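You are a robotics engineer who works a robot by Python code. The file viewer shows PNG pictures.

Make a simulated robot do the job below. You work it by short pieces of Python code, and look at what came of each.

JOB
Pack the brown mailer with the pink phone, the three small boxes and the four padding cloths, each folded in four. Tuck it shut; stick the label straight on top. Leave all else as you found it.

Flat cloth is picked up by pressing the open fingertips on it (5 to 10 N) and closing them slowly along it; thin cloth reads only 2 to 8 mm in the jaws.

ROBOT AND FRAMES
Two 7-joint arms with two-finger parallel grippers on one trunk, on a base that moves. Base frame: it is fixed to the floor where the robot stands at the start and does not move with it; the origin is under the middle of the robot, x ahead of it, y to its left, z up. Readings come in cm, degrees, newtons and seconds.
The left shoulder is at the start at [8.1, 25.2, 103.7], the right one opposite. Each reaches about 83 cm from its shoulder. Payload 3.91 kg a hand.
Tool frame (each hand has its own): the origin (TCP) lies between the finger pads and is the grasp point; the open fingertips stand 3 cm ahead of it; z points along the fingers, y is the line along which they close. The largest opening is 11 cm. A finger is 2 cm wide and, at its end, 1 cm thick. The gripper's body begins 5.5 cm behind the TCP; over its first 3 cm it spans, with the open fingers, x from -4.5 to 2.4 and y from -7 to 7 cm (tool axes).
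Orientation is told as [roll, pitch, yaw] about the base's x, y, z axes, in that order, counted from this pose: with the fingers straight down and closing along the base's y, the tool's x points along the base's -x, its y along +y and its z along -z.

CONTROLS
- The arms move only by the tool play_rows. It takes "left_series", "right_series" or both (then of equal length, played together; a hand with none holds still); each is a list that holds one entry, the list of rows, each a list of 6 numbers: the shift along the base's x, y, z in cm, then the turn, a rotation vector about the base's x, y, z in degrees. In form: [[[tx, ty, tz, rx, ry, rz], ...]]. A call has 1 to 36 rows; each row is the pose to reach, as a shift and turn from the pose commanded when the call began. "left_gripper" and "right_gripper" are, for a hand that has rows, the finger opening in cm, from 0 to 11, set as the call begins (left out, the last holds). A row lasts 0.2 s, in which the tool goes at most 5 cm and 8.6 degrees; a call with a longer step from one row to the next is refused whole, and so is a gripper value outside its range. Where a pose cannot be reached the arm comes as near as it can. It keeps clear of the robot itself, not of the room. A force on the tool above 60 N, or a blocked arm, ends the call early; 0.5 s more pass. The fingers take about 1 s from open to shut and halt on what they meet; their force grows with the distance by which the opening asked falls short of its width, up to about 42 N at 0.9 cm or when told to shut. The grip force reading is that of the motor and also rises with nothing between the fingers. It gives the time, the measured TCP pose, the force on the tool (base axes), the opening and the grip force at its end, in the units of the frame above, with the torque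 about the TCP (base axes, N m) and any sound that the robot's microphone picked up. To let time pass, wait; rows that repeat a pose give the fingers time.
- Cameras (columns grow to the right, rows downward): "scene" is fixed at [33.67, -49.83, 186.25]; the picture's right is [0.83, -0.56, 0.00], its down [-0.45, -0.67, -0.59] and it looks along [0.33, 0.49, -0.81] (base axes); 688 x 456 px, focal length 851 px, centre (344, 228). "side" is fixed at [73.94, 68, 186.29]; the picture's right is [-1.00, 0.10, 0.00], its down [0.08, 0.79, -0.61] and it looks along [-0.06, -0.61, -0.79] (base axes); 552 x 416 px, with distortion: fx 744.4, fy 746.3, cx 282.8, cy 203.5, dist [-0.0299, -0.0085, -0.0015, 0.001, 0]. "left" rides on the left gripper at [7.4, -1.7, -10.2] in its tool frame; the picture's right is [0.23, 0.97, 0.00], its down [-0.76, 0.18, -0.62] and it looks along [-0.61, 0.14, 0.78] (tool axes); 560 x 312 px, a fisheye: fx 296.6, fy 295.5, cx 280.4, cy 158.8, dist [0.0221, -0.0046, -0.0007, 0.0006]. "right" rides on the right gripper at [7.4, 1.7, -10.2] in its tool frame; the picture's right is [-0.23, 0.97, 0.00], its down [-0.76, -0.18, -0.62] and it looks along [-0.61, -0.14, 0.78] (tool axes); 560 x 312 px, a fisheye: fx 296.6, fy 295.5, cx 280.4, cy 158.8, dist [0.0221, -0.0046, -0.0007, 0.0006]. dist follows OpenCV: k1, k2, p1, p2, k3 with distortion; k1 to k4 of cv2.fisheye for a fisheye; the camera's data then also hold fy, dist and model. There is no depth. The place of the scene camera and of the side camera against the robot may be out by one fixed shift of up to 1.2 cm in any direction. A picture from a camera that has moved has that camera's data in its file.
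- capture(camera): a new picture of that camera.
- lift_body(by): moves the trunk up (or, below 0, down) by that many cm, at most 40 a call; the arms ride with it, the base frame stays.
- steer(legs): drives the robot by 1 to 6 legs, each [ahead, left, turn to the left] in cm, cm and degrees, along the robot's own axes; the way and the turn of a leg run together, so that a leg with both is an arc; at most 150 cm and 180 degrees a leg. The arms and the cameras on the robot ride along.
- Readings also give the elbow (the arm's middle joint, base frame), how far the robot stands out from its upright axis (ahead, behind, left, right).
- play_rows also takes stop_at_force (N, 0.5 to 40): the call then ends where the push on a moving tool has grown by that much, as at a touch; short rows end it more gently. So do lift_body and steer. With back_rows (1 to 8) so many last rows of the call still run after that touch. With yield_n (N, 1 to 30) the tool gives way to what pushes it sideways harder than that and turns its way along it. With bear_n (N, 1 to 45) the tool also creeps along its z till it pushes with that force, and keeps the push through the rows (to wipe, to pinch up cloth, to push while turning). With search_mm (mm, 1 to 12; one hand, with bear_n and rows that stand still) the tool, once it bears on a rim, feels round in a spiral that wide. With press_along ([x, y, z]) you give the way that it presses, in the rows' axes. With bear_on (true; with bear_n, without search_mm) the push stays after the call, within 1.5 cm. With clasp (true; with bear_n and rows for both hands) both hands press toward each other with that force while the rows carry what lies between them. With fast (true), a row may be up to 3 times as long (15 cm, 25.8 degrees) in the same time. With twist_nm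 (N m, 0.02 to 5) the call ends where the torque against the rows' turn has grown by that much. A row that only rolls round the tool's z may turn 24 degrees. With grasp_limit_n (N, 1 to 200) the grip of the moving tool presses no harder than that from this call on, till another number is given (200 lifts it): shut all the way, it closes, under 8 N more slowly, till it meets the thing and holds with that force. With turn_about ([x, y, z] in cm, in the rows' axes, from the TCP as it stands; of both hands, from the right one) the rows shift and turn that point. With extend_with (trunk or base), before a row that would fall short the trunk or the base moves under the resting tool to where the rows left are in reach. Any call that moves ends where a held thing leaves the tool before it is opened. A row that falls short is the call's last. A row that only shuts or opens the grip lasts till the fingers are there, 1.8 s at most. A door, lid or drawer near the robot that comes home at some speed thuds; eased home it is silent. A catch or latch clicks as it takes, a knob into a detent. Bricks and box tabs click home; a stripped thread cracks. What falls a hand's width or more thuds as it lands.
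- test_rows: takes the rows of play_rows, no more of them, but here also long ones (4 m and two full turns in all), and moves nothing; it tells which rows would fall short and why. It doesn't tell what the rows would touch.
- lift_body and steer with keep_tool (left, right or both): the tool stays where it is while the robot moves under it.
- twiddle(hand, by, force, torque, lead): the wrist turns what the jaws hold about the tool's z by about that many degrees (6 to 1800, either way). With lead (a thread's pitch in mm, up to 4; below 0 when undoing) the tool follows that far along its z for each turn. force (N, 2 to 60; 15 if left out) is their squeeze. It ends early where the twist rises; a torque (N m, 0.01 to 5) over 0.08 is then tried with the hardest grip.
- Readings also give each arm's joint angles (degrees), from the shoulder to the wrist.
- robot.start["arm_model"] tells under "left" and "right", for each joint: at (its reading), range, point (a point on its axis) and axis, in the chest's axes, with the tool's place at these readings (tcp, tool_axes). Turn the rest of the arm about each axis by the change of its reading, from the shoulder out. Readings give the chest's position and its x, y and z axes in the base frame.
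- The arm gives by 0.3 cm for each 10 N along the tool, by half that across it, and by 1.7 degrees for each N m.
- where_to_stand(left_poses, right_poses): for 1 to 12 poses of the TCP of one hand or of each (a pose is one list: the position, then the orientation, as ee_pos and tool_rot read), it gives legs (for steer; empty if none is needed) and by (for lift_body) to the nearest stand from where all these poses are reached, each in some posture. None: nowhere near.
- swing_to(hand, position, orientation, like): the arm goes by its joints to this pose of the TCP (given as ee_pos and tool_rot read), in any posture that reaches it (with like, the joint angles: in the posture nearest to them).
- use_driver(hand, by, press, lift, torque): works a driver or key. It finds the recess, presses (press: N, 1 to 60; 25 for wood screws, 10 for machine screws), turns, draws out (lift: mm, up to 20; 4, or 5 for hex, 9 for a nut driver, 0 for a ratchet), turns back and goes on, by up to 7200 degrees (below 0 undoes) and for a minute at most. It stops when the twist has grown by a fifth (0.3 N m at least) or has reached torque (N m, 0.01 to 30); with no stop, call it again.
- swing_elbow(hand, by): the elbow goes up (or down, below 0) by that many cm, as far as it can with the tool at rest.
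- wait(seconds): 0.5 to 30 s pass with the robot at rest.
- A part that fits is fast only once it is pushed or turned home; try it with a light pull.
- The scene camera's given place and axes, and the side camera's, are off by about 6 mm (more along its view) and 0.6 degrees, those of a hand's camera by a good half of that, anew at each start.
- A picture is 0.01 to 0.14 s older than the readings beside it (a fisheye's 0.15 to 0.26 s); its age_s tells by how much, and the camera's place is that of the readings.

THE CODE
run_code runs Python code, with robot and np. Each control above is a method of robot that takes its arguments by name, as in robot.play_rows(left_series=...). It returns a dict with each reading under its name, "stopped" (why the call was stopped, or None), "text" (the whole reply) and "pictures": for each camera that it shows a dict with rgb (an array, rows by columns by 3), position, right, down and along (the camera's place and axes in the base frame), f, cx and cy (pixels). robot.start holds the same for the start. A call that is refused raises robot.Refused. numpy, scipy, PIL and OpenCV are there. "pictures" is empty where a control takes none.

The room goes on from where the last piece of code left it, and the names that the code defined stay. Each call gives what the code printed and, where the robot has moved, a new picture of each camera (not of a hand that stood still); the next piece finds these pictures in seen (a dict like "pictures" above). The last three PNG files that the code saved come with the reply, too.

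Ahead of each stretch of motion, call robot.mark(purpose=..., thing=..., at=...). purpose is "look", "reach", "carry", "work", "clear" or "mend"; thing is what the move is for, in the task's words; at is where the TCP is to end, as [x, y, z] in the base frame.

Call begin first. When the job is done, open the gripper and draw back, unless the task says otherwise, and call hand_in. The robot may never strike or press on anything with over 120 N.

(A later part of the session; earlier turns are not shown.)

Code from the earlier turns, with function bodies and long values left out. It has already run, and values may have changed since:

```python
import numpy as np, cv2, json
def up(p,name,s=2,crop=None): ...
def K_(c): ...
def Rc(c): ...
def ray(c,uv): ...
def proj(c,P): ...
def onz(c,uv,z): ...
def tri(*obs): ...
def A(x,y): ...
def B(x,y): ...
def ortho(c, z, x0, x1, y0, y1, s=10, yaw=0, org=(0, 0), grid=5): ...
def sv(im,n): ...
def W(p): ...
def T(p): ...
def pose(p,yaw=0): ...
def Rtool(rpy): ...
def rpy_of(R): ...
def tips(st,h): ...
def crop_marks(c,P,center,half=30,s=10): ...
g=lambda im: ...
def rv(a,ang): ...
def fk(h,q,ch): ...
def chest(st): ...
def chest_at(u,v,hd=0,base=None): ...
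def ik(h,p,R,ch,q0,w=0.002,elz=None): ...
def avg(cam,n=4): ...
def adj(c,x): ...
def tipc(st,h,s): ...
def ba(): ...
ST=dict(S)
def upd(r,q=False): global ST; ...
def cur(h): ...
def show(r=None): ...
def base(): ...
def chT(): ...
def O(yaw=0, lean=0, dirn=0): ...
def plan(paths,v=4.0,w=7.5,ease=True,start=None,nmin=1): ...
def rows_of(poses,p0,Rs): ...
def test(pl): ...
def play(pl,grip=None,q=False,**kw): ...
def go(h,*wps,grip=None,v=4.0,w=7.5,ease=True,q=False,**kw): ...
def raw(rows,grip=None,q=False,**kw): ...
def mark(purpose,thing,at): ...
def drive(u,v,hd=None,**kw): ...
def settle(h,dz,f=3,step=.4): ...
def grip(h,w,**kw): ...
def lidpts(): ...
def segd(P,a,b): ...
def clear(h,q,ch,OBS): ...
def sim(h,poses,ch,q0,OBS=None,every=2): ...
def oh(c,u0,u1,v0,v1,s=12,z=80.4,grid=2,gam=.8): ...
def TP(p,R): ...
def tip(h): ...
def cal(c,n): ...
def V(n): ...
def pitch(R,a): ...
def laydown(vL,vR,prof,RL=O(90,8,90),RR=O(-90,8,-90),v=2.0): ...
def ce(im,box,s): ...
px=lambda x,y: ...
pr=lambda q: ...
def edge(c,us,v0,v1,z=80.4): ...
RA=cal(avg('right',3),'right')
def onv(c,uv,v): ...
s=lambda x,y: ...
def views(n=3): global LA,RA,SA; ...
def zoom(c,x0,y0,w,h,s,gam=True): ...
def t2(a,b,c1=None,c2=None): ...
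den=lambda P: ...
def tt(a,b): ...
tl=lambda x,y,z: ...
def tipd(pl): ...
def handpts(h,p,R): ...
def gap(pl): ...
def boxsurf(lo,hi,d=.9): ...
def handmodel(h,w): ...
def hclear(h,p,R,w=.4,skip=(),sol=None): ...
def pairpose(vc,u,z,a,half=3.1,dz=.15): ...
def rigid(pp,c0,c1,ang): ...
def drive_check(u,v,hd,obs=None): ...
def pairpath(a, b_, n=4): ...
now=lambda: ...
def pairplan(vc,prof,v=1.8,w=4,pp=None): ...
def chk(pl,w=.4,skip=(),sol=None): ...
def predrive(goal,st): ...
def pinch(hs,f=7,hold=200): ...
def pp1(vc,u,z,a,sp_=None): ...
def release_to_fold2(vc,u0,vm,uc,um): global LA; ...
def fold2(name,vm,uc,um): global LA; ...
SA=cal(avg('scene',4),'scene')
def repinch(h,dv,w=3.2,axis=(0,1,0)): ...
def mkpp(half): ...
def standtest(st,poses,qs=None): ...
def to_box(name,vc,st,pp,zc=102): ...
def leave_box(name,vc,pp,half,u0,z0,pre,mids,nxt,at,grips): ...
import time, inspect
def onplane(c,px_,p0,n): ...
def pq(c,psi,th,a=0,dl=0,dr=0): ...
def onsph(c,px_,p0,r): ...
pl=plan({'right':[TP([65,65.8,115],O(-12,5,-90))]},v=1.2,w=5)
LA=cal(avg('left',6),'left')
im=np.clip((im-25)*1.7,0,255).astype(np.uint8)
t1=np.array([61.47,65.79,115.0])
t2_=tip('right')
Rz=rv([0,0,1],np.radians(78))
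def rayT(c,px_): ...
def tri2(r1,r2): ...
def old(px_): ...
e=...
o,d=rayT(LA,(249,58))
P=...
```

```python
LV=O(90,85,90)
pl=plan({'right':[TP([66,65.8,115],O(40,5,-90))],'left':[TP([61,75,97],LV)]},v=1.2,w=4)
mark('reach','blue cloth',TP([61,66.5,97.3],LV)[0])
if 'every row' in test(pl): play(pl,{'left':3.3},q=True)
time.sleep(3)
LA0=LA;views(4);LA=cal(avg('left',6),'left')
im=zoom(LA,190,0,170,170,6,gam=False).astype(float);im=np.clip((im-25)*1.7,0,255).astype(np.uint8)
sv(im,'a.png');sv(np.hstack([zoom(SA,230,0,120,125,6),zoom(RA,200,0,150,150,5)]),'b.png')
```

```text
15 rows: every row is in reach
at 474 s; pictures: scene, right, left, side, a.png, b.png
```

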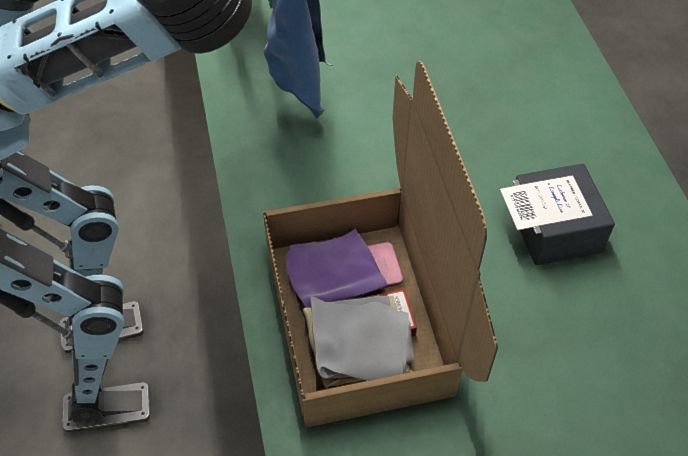

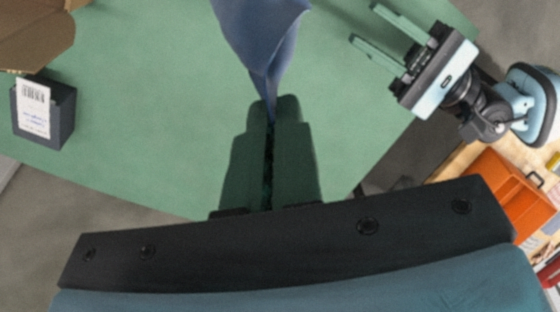

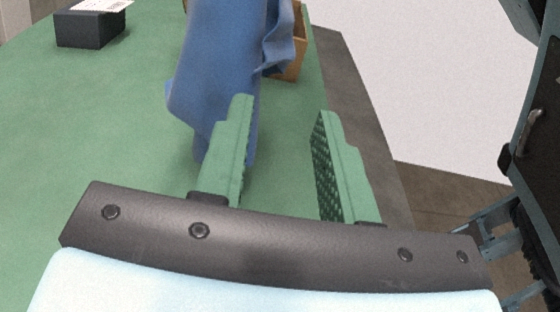

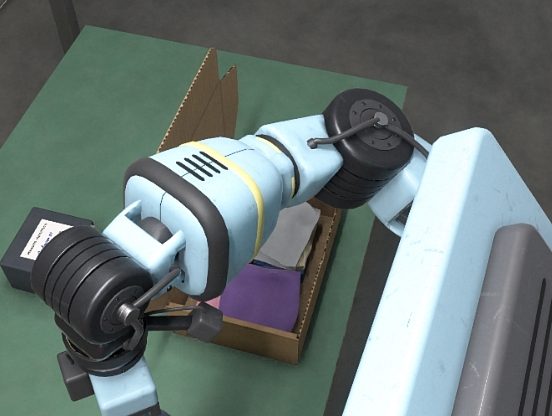

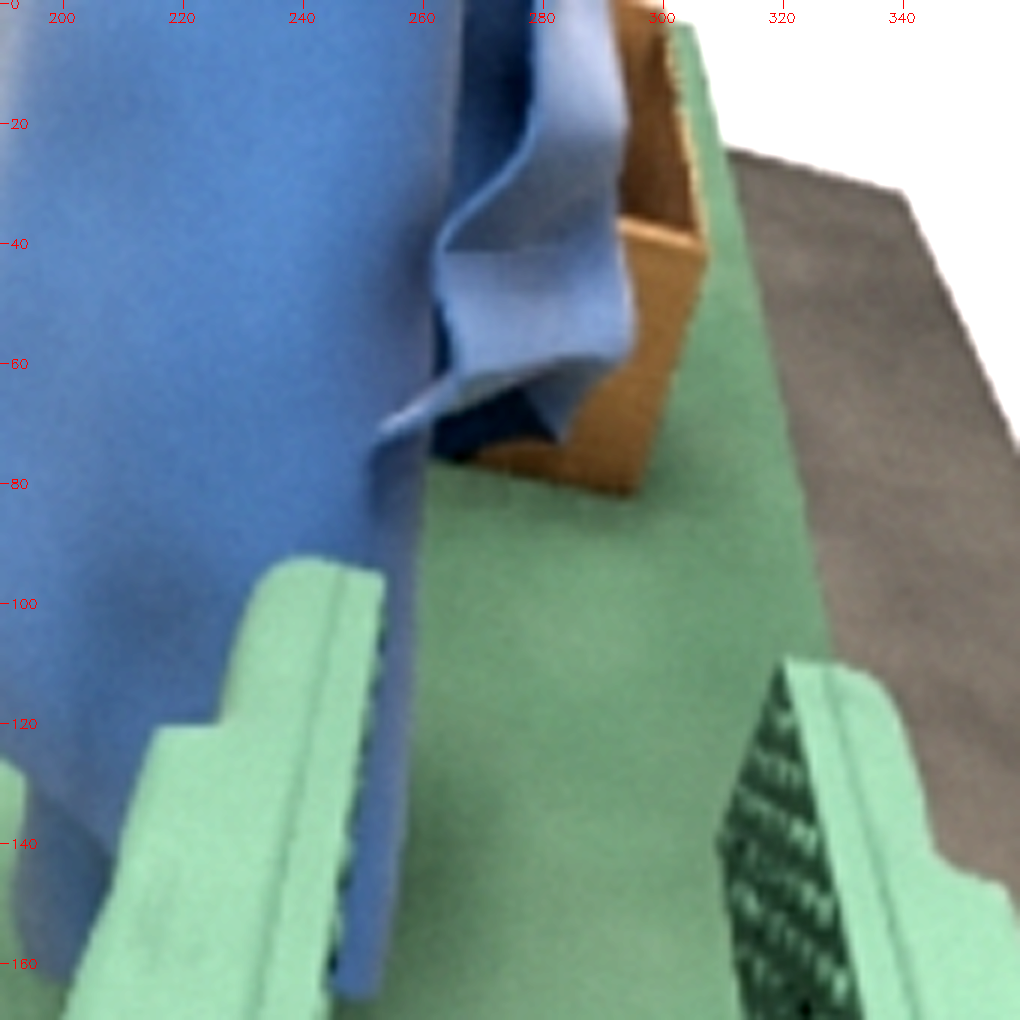

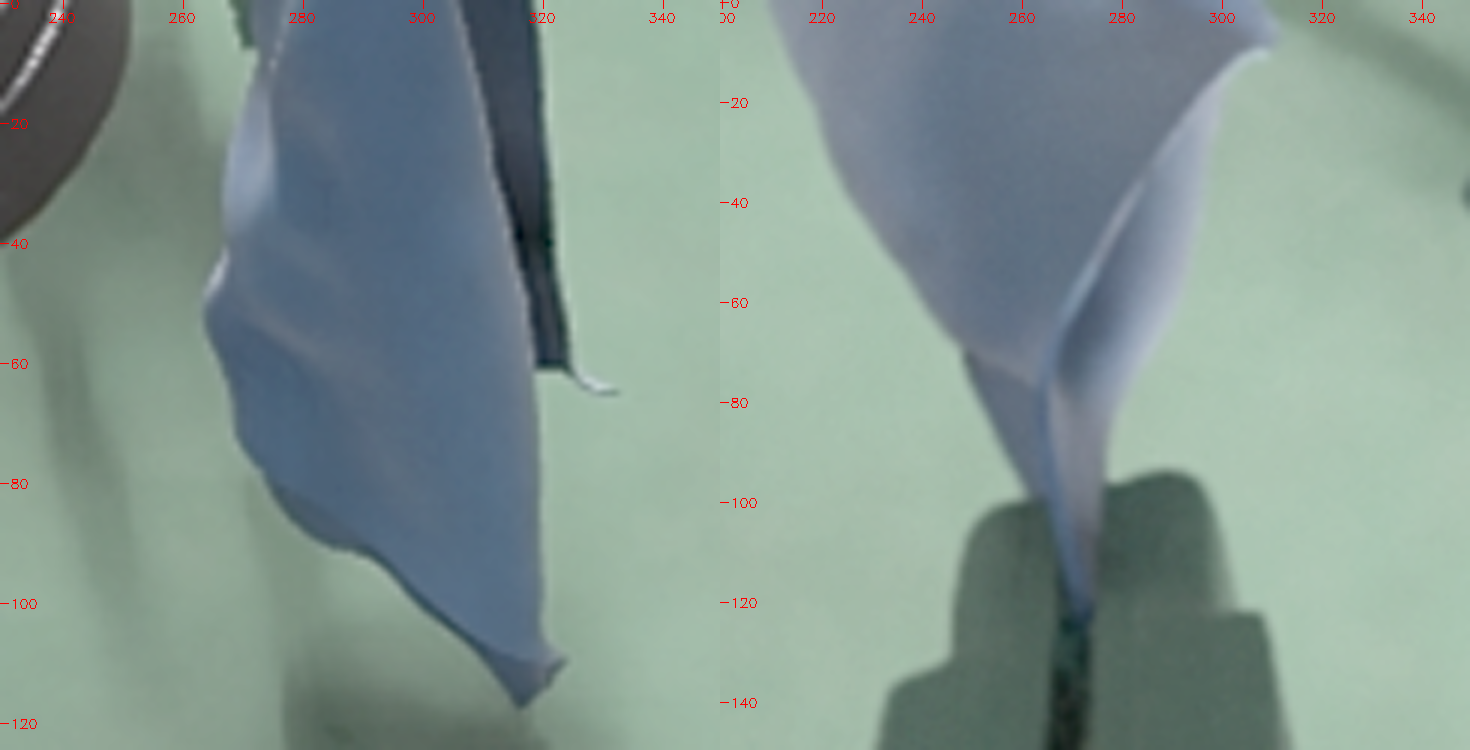

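```python
t1=t2_.copy();t2_=tip('right');print(t2_,tip('left'))
Rz=rv([0,0,1],np.radians(52))
def old(px_):
    o,d=rayT(LA0,px_);return t2_+Rz@(o-t1),Rz@d
for n,a,b_ in(('k0',(276,10),(278,24)),('k1',(263,30),(262.5,41)),('k2',(259,48),(265,62)),('O',(249,58),(252,73)),('k2b',(308,80),(283,73)),('k2c',(313,64),(294,59))):
    P,e=tri2(old(a),rayT(LA,b_));print(n,P,e,round(np.linalg.norm(P-t2_),1),proj(RA,W(P)).round(),proj(SA,W(P)).round())
for a,b_ in(((265,62),(311,6)),((262.5,41),(307,9))): print(t2(a,b_,LA,RA))
# ruffle silhouettes at the height of the corner, seen from above
for nm,r_ in(('old L',old((213,75))),('old R',old((270,70))),('new R',rayT(LA,(261,70))),('new L',rayT(LA,(172,80)))):
    o,d=r_;print(nm,[(o+d*(z-o[2])/d[2]).round(1) for z in(98,96,94)])
```

```text
[ 66.07  65.82 114.93] [60.99 75.09 96.92]
k0 [62.11 66.75 99.38] 0.33 16.1 [292.  -1.] [273.  27.]
k1 [62.9  66.87 97.65] 0.1 17.6 [287.   4.] [279.  35.]
k2 [62.41 67.24 96.26] 0.17 19.1 [291.  -1.] [276.  40.]
O [63.17 67.43 95.13] 0.06 20.1 [288.   4.] [281.  44.]
k2b [60.56 62.88 93.73] 0.33 22.1 [260. -37.] [270.  73.]
k2c [60.   63.51 95.63] 0.37 20.4 [269. -38.] [265.  62.]
(array([62.2, 69.3, 97. ]), np.float64(0.17))
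(array([62.6, 68.7, 98.2]), np.float64(0.23))
old L [array([56.7, 73.7, 98. ]), array([59.9, 72.1, 96. ]), array([63.2, 70.4, 94. ])]
old R [array([56.5, 70.3, 98. ]), array([59.7, 67.8, 96. ]), array([62.9, 65.3, 94. ])]
new R [array([62.6, 72.6, 98. ]), array([62.6, 68.5, 96. ]), array([62.5, 64.5, 94. ])]
new L [array([66.8, 75.3, 98. ]), array([67.9, 72. , 96. ]), array([69. , 68.7, 94. ])]
at 474 s; pictures: none, as the robot has not moved
```

```python
LV=O(66,85,66);dL=LV[:,2];print(dL)
G=np.array([62.6,68.8,96.8])
pl=plan({'left':[TP(G-2.2*dL,LV)]},v=1.2,w=4)
LA0=LA
if 'every row' in test(pl): play(pl,{'left':2.6},q=True)
views(4);LA=cal(avg('left',6),'left')
im=zoom(LA,200,0,170,170,6,gam=False).astype(float);im=np.clip((im-25)*1.7,0,255).astype(np.uint8)
sv(im,'a.png');sv(zoom(RA,240,0,160,100,6),'b.png')
```

```text
[-0.41 -0.91 -0.09]
8 rows: every row is in reach
at 476 s; pictures: scene, left, side, a.png, b.png
```

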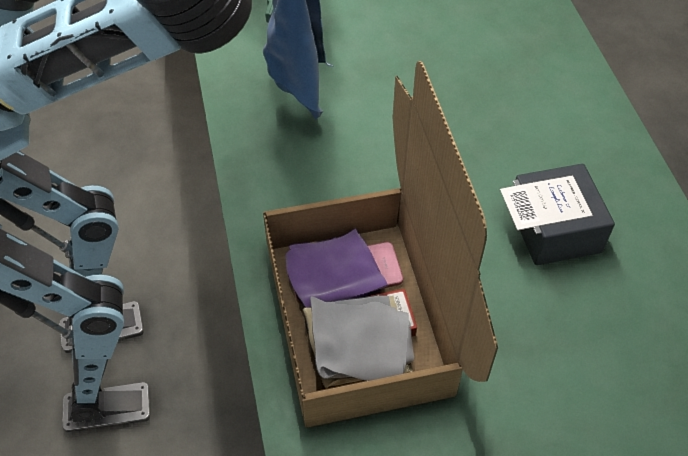

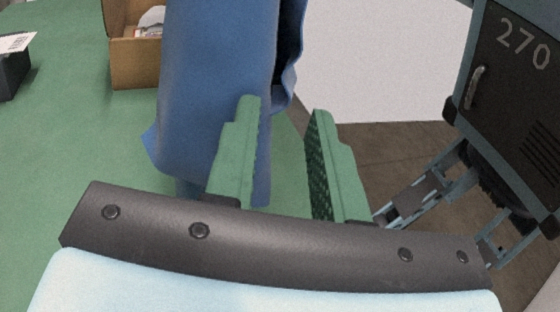

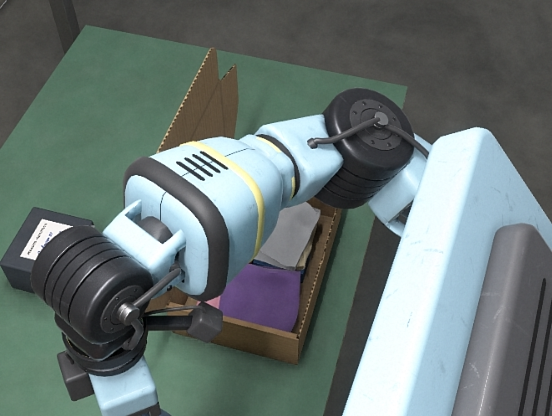

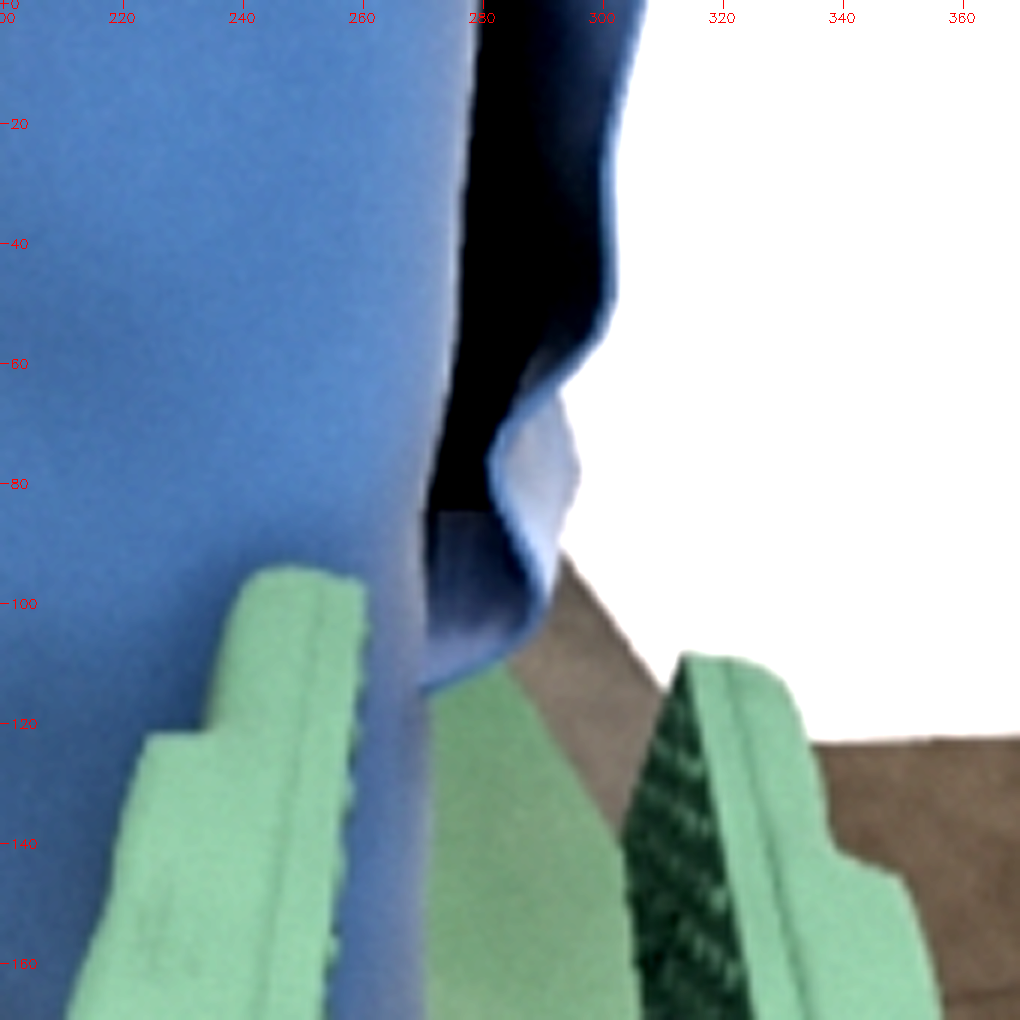

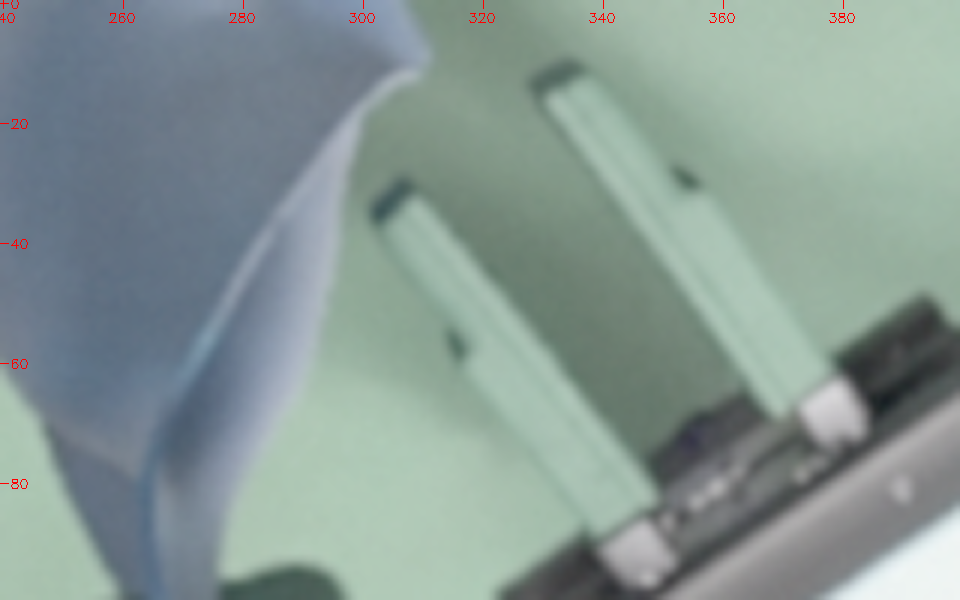

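```python
p,R=cur('left');tp=tip('left')
for n,a,b_ in(('k0',(278,24),(301,52)),('k1',(262.5,41),(281.5,77)),('k2',(265,62),(289,102)),('O',(252,73),(270,115))):
    P,e=t2(a,b_,LA0,LA);print(n,P,e,'tool rel tip',(R.T@(P-tp)).round(1))
# ruffle silhouette expressed in tool frame at several depths
for px_ in((271,100),(274,60),(277,30)):
    o,d=rayT(LA,px_);o=R.T@(o-tp);d=R.T@d;print(px_,[(o+d*(z-o[2])/d[2]).round(1) for z in(1,2,3,4)])
for s_ in(-1,1): print(proj(LA,W(tp+R@[.9,s_*ST['left_width']/2,0])))
```

```text
k0 [62.1 68.4 99.6] 0.06 tool rel tip [2.7 0.3 2.5]
k1 [62.9 68.4 98.1] 0.03 tool rel tip [ 1.2 -0.4  2.3]
k2 [62.4 69.2 96.9] 0.04 tool rel tip [-0.   0.4  1.9]
O [63.1 68.7 95.7] 0.02 tool rel tip [-1.2 -0.4  2.1]
(271, 100) [array([ 0.3, -0.7,  1. ]), array([-0.2, -0.7,  2. ]), array([-0.7, -0.6,  3. ]), array([-1.2, -0.5,  4. ])]
(274, 60) [array([ 2.5, -1. ,  1. ]), array([ 2.2, -1. ,  2. ]), array([ 1.9, -1. ,  3. ]), array([ 1.5, -0.9,  4. ])]
(277, 30) [array([ 4.1, -1.2,  1. ]), array([ 3.8, -1.2,  2. ]), array([ 3.6, -1.2,  3. ]), array([ 3.4, -1.1,  4. ])]
[261.6   96.13]
[311.8  106.59]
at 476 s; pictures: none, as the robot has not moved
```

```python
pl=plan({'left':[TP(tp+R@[.2,.55,1.2],LV),TP(tp+R@[.1,.55,4.3],LV)]},v=.9,w=4)
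LA0=LA
if 'every row' in test(pl): play(pl,q=True)
views(3);LA=cal(avg('left',5),'left')
im=zoom(LA,200,30,170,170,6,gam=False).astype(float);im=np.clip((im-15)*1.7,0,255).astype(np.uint8)
sv(im,'a.png');sv(zoom(RA,220,0,160,100,6),'b.png')
```

```text
7 rows: every row is in reach
at 478 s; pictures: scene, left, side, a.png, b.png
```

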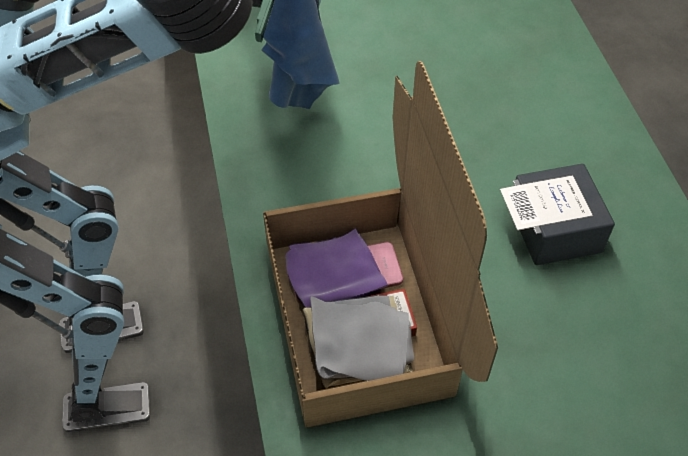

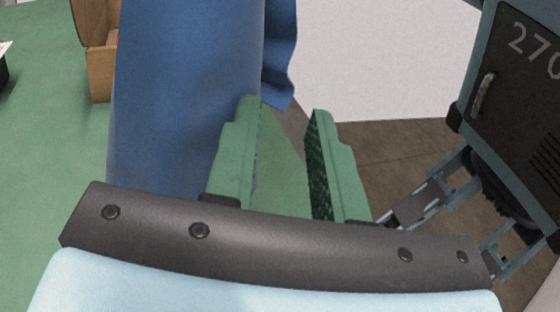

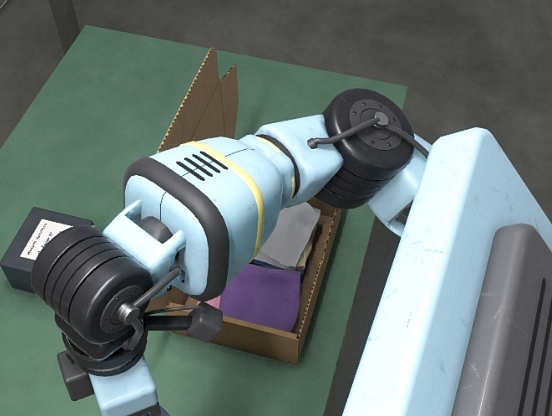

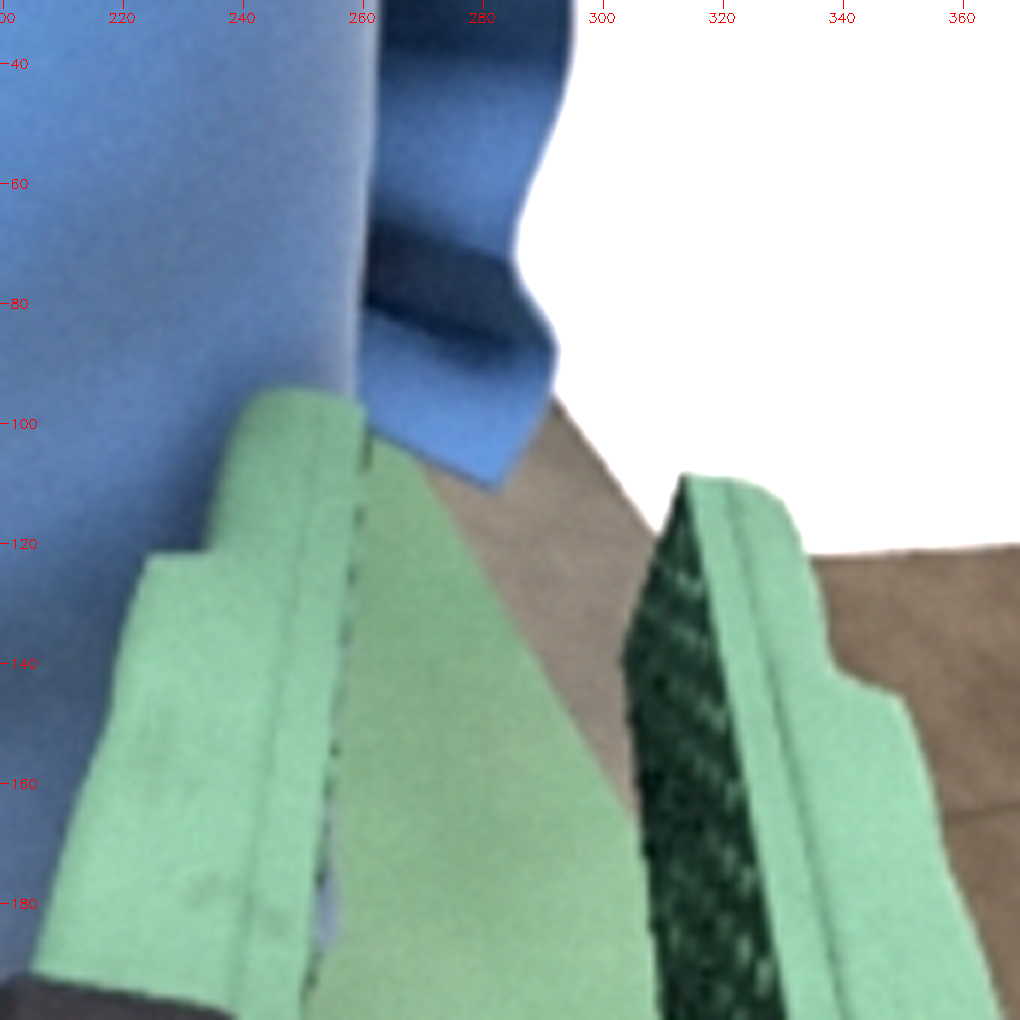

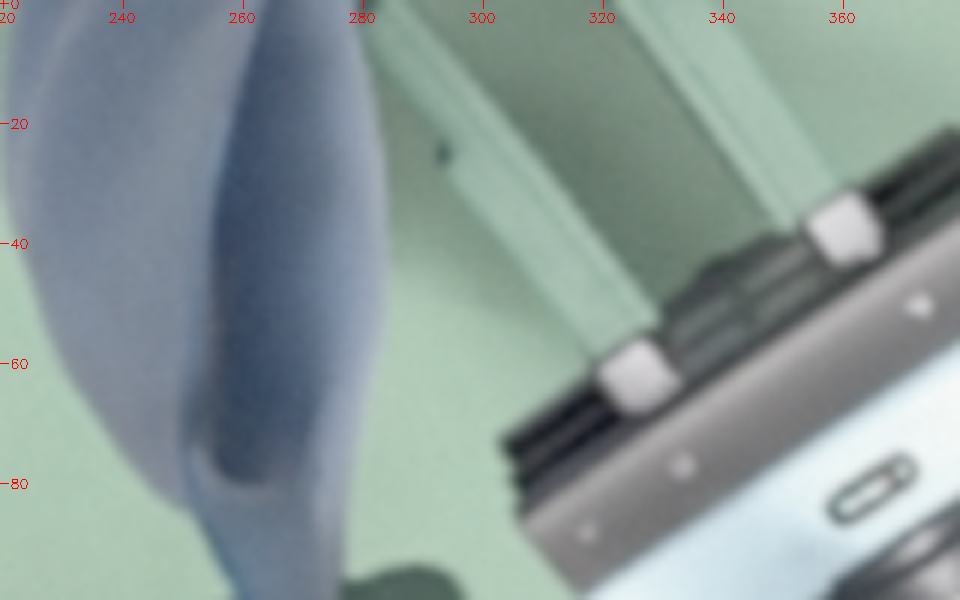

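```python
mark('mend','blue cloth',TP(tp+R@[3.9,.6,0],LV)[0])
pl=plan({'left':[TP(tp+R@[.3,.6,1.2],LV),TP(tp+R@[3.9,.6,-.2],LV)]},v=.9,w=4)
if 'every row' in test(pl): play(pl,q=True)
time.sleep(3)
views(3);LA=cal(avg('left',5),'left')
im=zoom(LA,200,30,170,170,6,gam=False).astype(float);im=np.clip((im-15)*1.7,0,255).astype(np.uint8)
sv(im,'a.png');sv(zoom(RA,220,0,160,100,6),'b.png')
```

```text
10 rows: every row is in reach
at 482 s; pictures: scene, left, side, a.png, b.png
```

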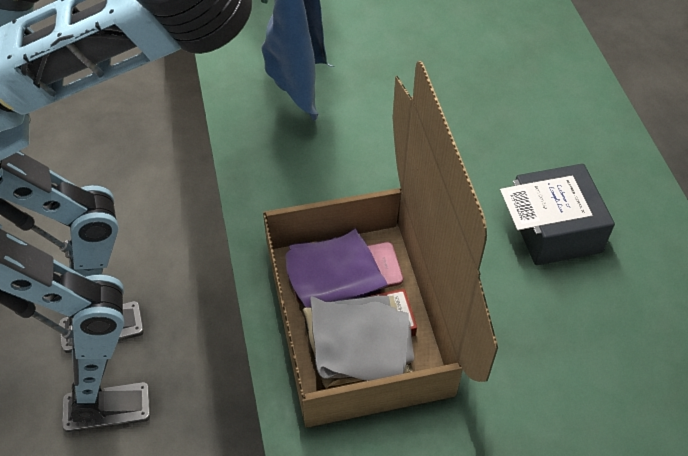

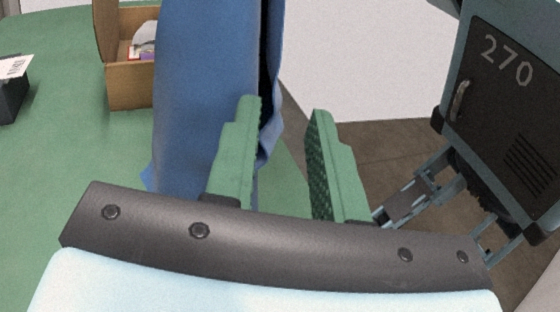

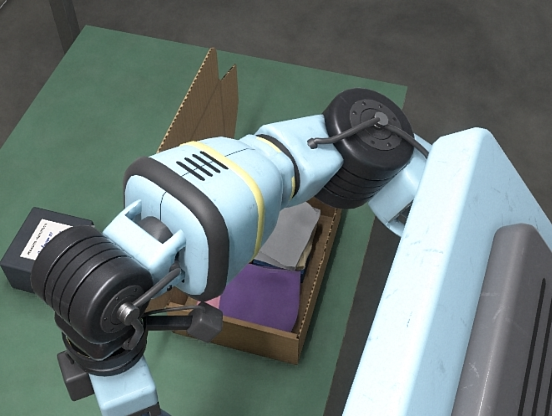

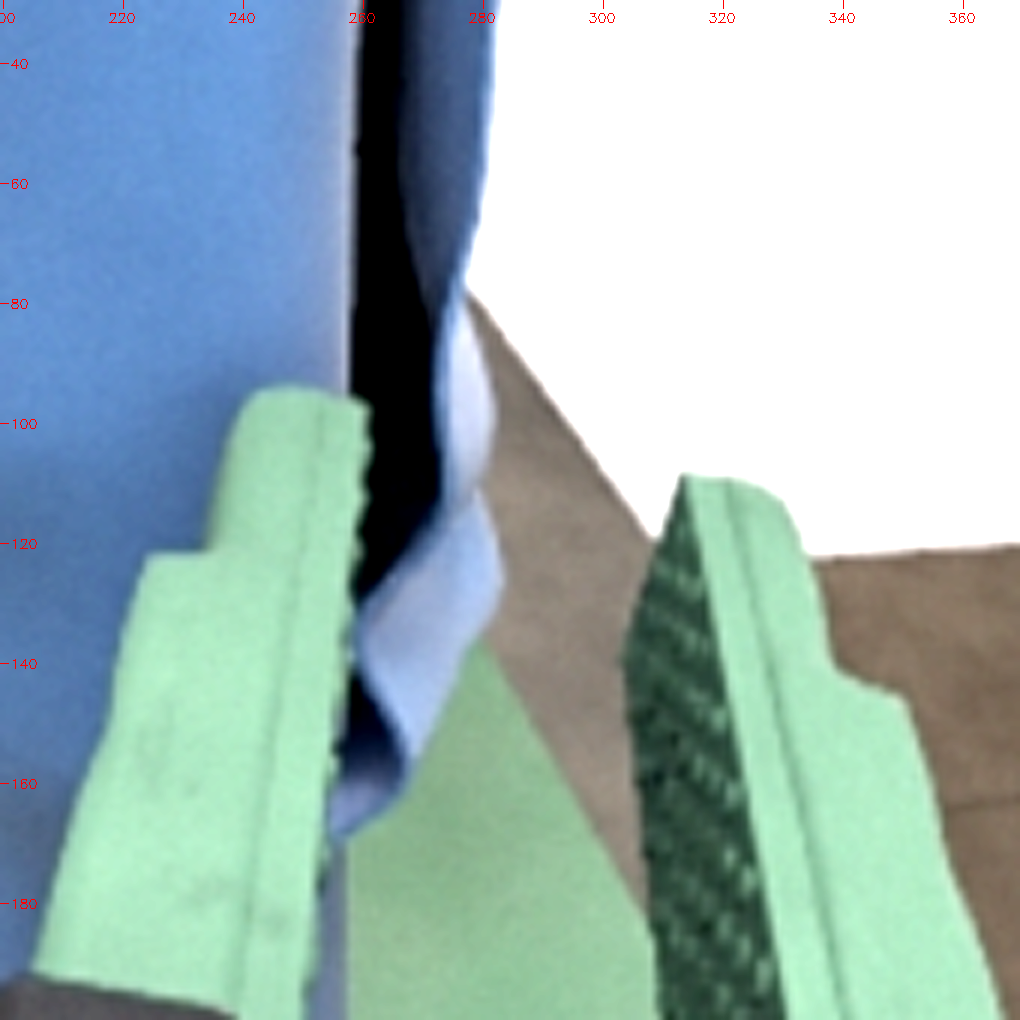

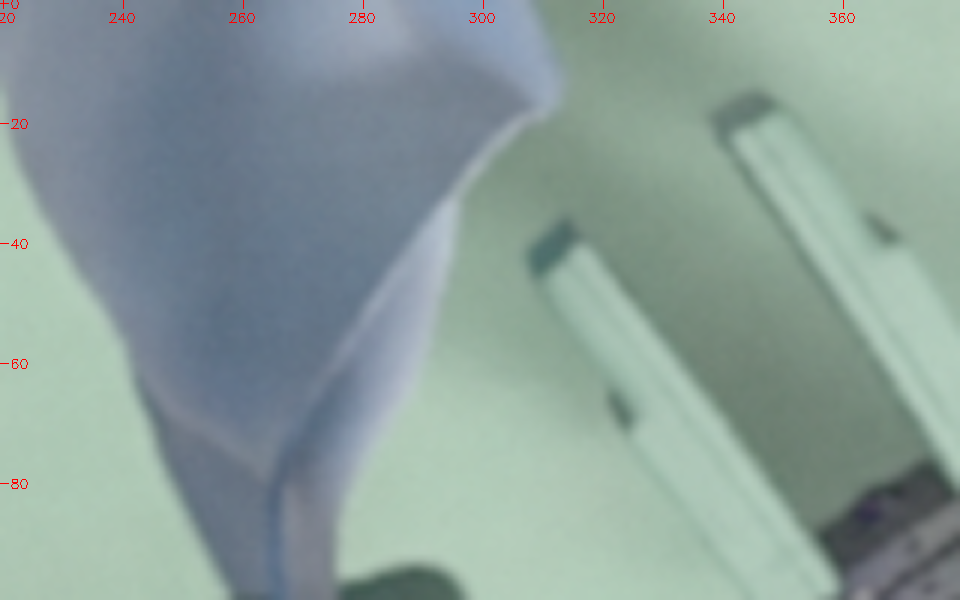

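```python
LV=O(90,85,90)
def roll_rows(h,tgt_tip,yaws,lean=0,dirn=0):
    return [TP(tgt_tip,O(y,lean,dirn)) for y in yaws]
pl=plan({'left':[TP([64,76,99],O(75,85,75)),TP([62,78,97],O(86,85,86)),TP([61,78,96.5],LV)],
         'right':[TP([66,65.5,115.2],O(20,4,-90)),TP([66,65,116],O(-30,3,-90)),TP([66,65,116.5],O(-70,2,-90))]},v=2,w=8,ease=True)
pl2=plan({'left':[TP([61,78,96.5],LV)],'right':[TP([66,65,117],O(-178,2,-90))]},v=2,w=8,start={h:pl[h][-1] for h in pl})
full={h:pl[h]+pl2[h] for h in pl}
print(len(full['right']));q=sim('right',full['right'],chT(),ST['right_joint angles'],None,every=8)
for y,l in((-225,45),(-270,45),(-270,30)):
    print(y,l);sim('right',plan({'right':[TP([64,56,110],O(y,l,-90))]},start={'right':full['right'][-1]})['right']+plan({'right':[TP([55,56,83],O(y,l,-90))]},start={'right':TP([64,56,110],O(y,l,-90))})['right'],chT(),q,None,every=12)
```

```text
32
0 [ 66.   65.5 118. ] err 0.0 [ 140   15  -89   77  -66   98 -154] 
8 [ 66.   64.9 118.9] err 0.0 [145  15 -97  76 -60  96 -98] 
16 [ 66.   64.9 119.5] err 0.0 [ 151   13 -105   74  -54   93  -49] 
24 [ 66.   64.9 119.8] err 0.0 [ 157   11 -115   74  -45   88    5] 
31 [ 66.   64.9 120. ] err 0.0 [ 162    8 -124   73  -37   84   47] 
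-225 45
0 [ 65.9  64.3 119.6] err 0.0 [ 162   10 -124   75  -36   83   49] 
12 [ 61.3  53.9 104. ] err 0.0 [ 152   49 -136  111  -27   41   66] 
18 [55.  53.9 85.1] err 0.0 [ 129   50 -141  117  -36   18   54] 
-270 45
0 [ 65.9  64.5 119.7] err 0.0 [ 162    9 -124   74  -36   84   49] 
12 [ 64.2  54.9 112.9] err 0.0 [ 164   37 -140   99  -11   54   99] 
23 [55.  53.9 85.1] err 0.0 [ 132   47 -146  117  -23   16   88] 
-270 30
0 [ 65.9  64.5 119.8] err 0.0 [ 162    9 -124   74  -36   84   49] 
12 [ 64.2  55.5 113.3] err 0.0 [ 169   28 -144   98  -16   57  106] 
23 [55.  54.5 85.6] err 0.0 [ 138   38 -147  120  -69   18  142]
at 482 s; pictures: none, as the robot has not moved
```

```python
Ls=plan({'left':[TP([64,76,99],O(75,85,75)),TP([61.5,78,96.5],LV)]},v=1.5,w=4)['left']
N=34;wt=np.ones(N);wt[:3]=[.3,.6,.85];wt[-4:]=[.85,.65,.45,.25];ss=np.cumsum(wt)/wt.sum()
ss2=np.clip((ss-.0),0,1)
Rs=[TP([66,65.8-.8*s_,115+2*s_],O(40-218*s_,5-3*s_,-90)) for s_ in ss2]
pl={'left':(Ls+[Ls[-1]]*N)[:N],'right':Rs}
mark('mend','blue cloth',Rs[-1][0])
if 'every row' in test(pl): play(pl,{'left':3.0})
upd(robot.wait(seconds=2),q=True)
views(3);LA=cal(avg('left',5),'left')
im=zoom(LA,190,0,170,170,6,gam=False).astype(float);im=np.clip((im-25)*1.7,0,255).astype(np.uint8)
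sv(im,'a.png');sv(np.hstack([zoom(SA,230,0,120,125,6),zoom(RA,200,0,150,150,5)]),'b.png')
```

```text
34 rows: right hand would fall short: row 27, 28, 29, 30, 31, 32, 33, 34 (row 27: joint 6, 7 at its end (1 is at the shoulder); short by 0.1 cm and 158.0 degrees; another posture of the arm reaches the last pose; with extend_with the robot looks for a place from which the rows are in reach)
at 484 s; pictures: scene, side, a.png, b.png
```

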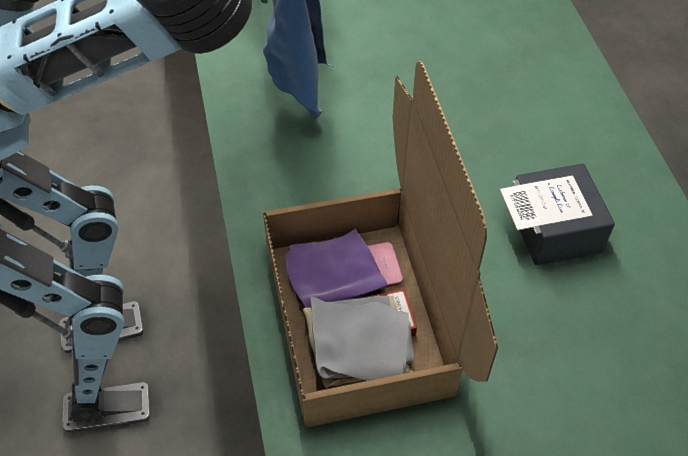

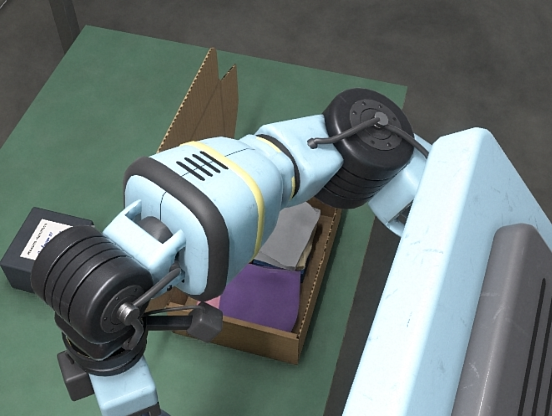

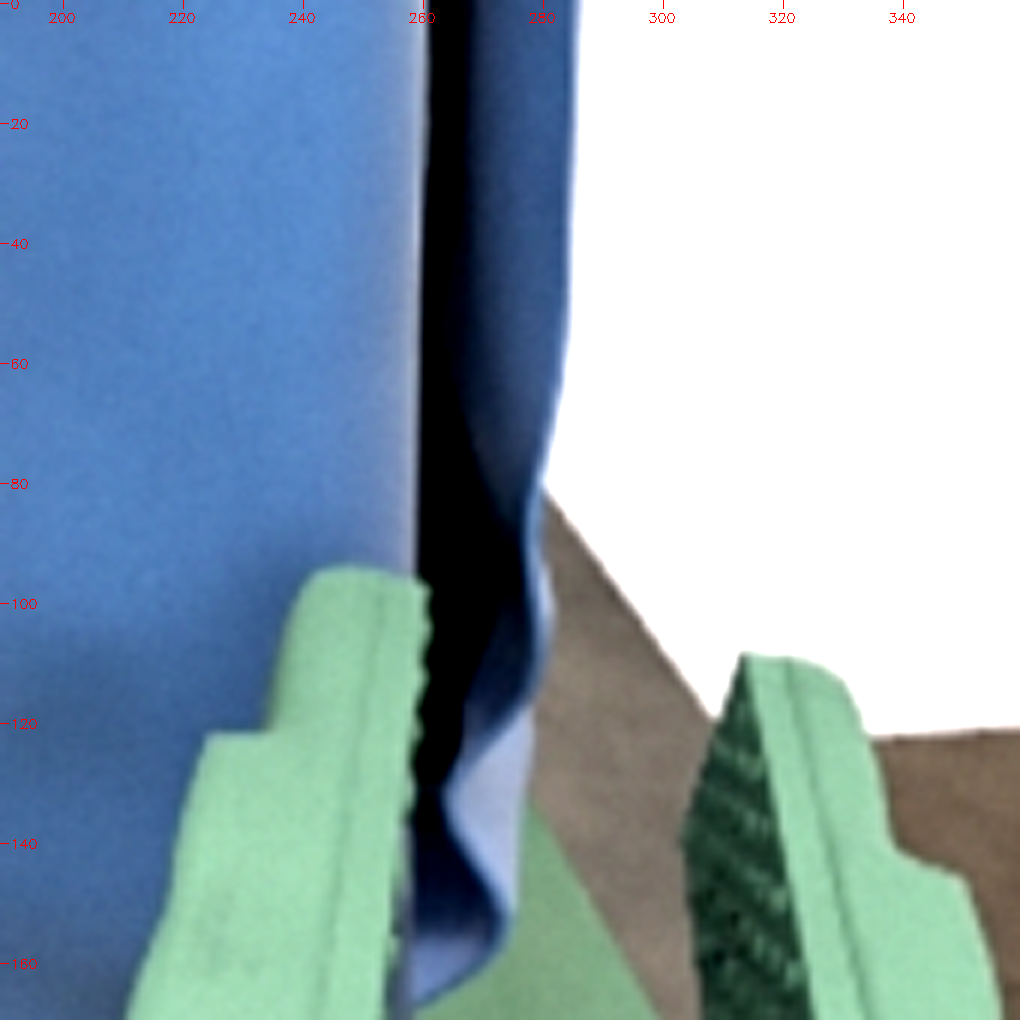

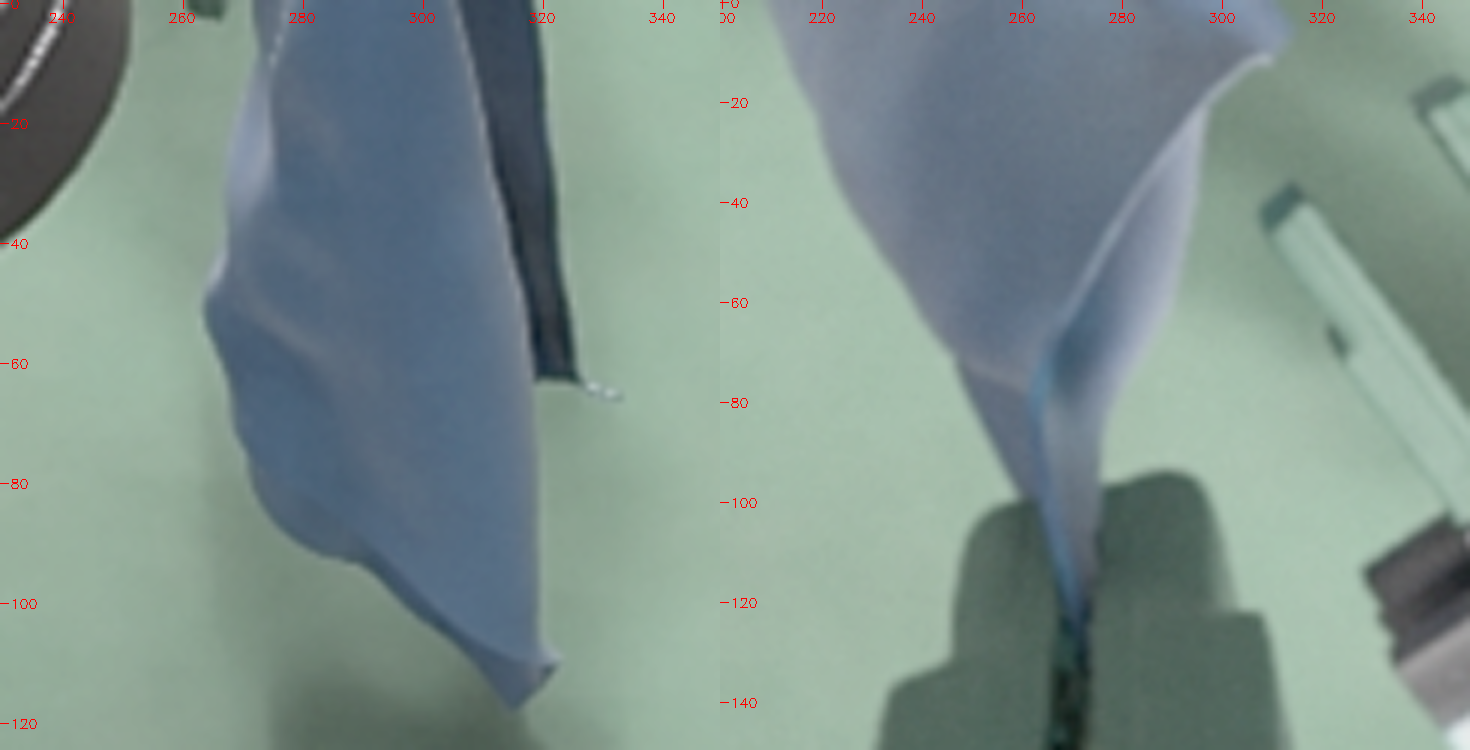

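```python
rl=rows_of(pl['left'],*cur('left'))
rr=[[float(x) for x in np.r_[W([0,-.8*s_,2*s_]),0,0,-218*s_]] for s_ in ss]
t=robot.test_rows(left_series=[rl],right_series=[rr]);print(t['text'][:300])
if 'every row' in t['text']:
    upd(robot.play_rows(left_series=[rl],right_series=[rr],left_gripper=3.0))
    time.sleep(3.5)
views(3);LA=cal(avg('left',5),'left')
im=zoom(LA,190,0,170,170,6,gam=False).astype(float);im=np.clip((im-25)*1.7,0,255).astype(np.uint8)
sv(im,'a.png');sv(np.hstack([zoom(SA,230,0,120,125,6),zoom(RA,200,0,150,150,5)]),'b.png')
```

```text
every row is in reach
t 491.8 stopped: None
  > left joints allow a turn about the tool's z of: [110.0, -320.0]
  > right joints allow a turn about the tool's z of: [130.0, -230.0]
l [61.47 81.05 96.74] [-0.2 85.  89.9] F [ 1.4  1.5 -1. ] w 3.04 g 0.1 el [ 38. 120. 102.] q [ 75  54 -68 103 -26  44 -93]
r [ 66.05  64.7  119.96] [   4.    -3.5 -177.9] F [ 0.  -0.3  0.6] w 0.18 g 25.2 el [ 46.  43. 137.] q [ 156    6 -116   68  -45   95   49]
at 492 s; pictures: scene, right, left, side, a.png, b.png
```

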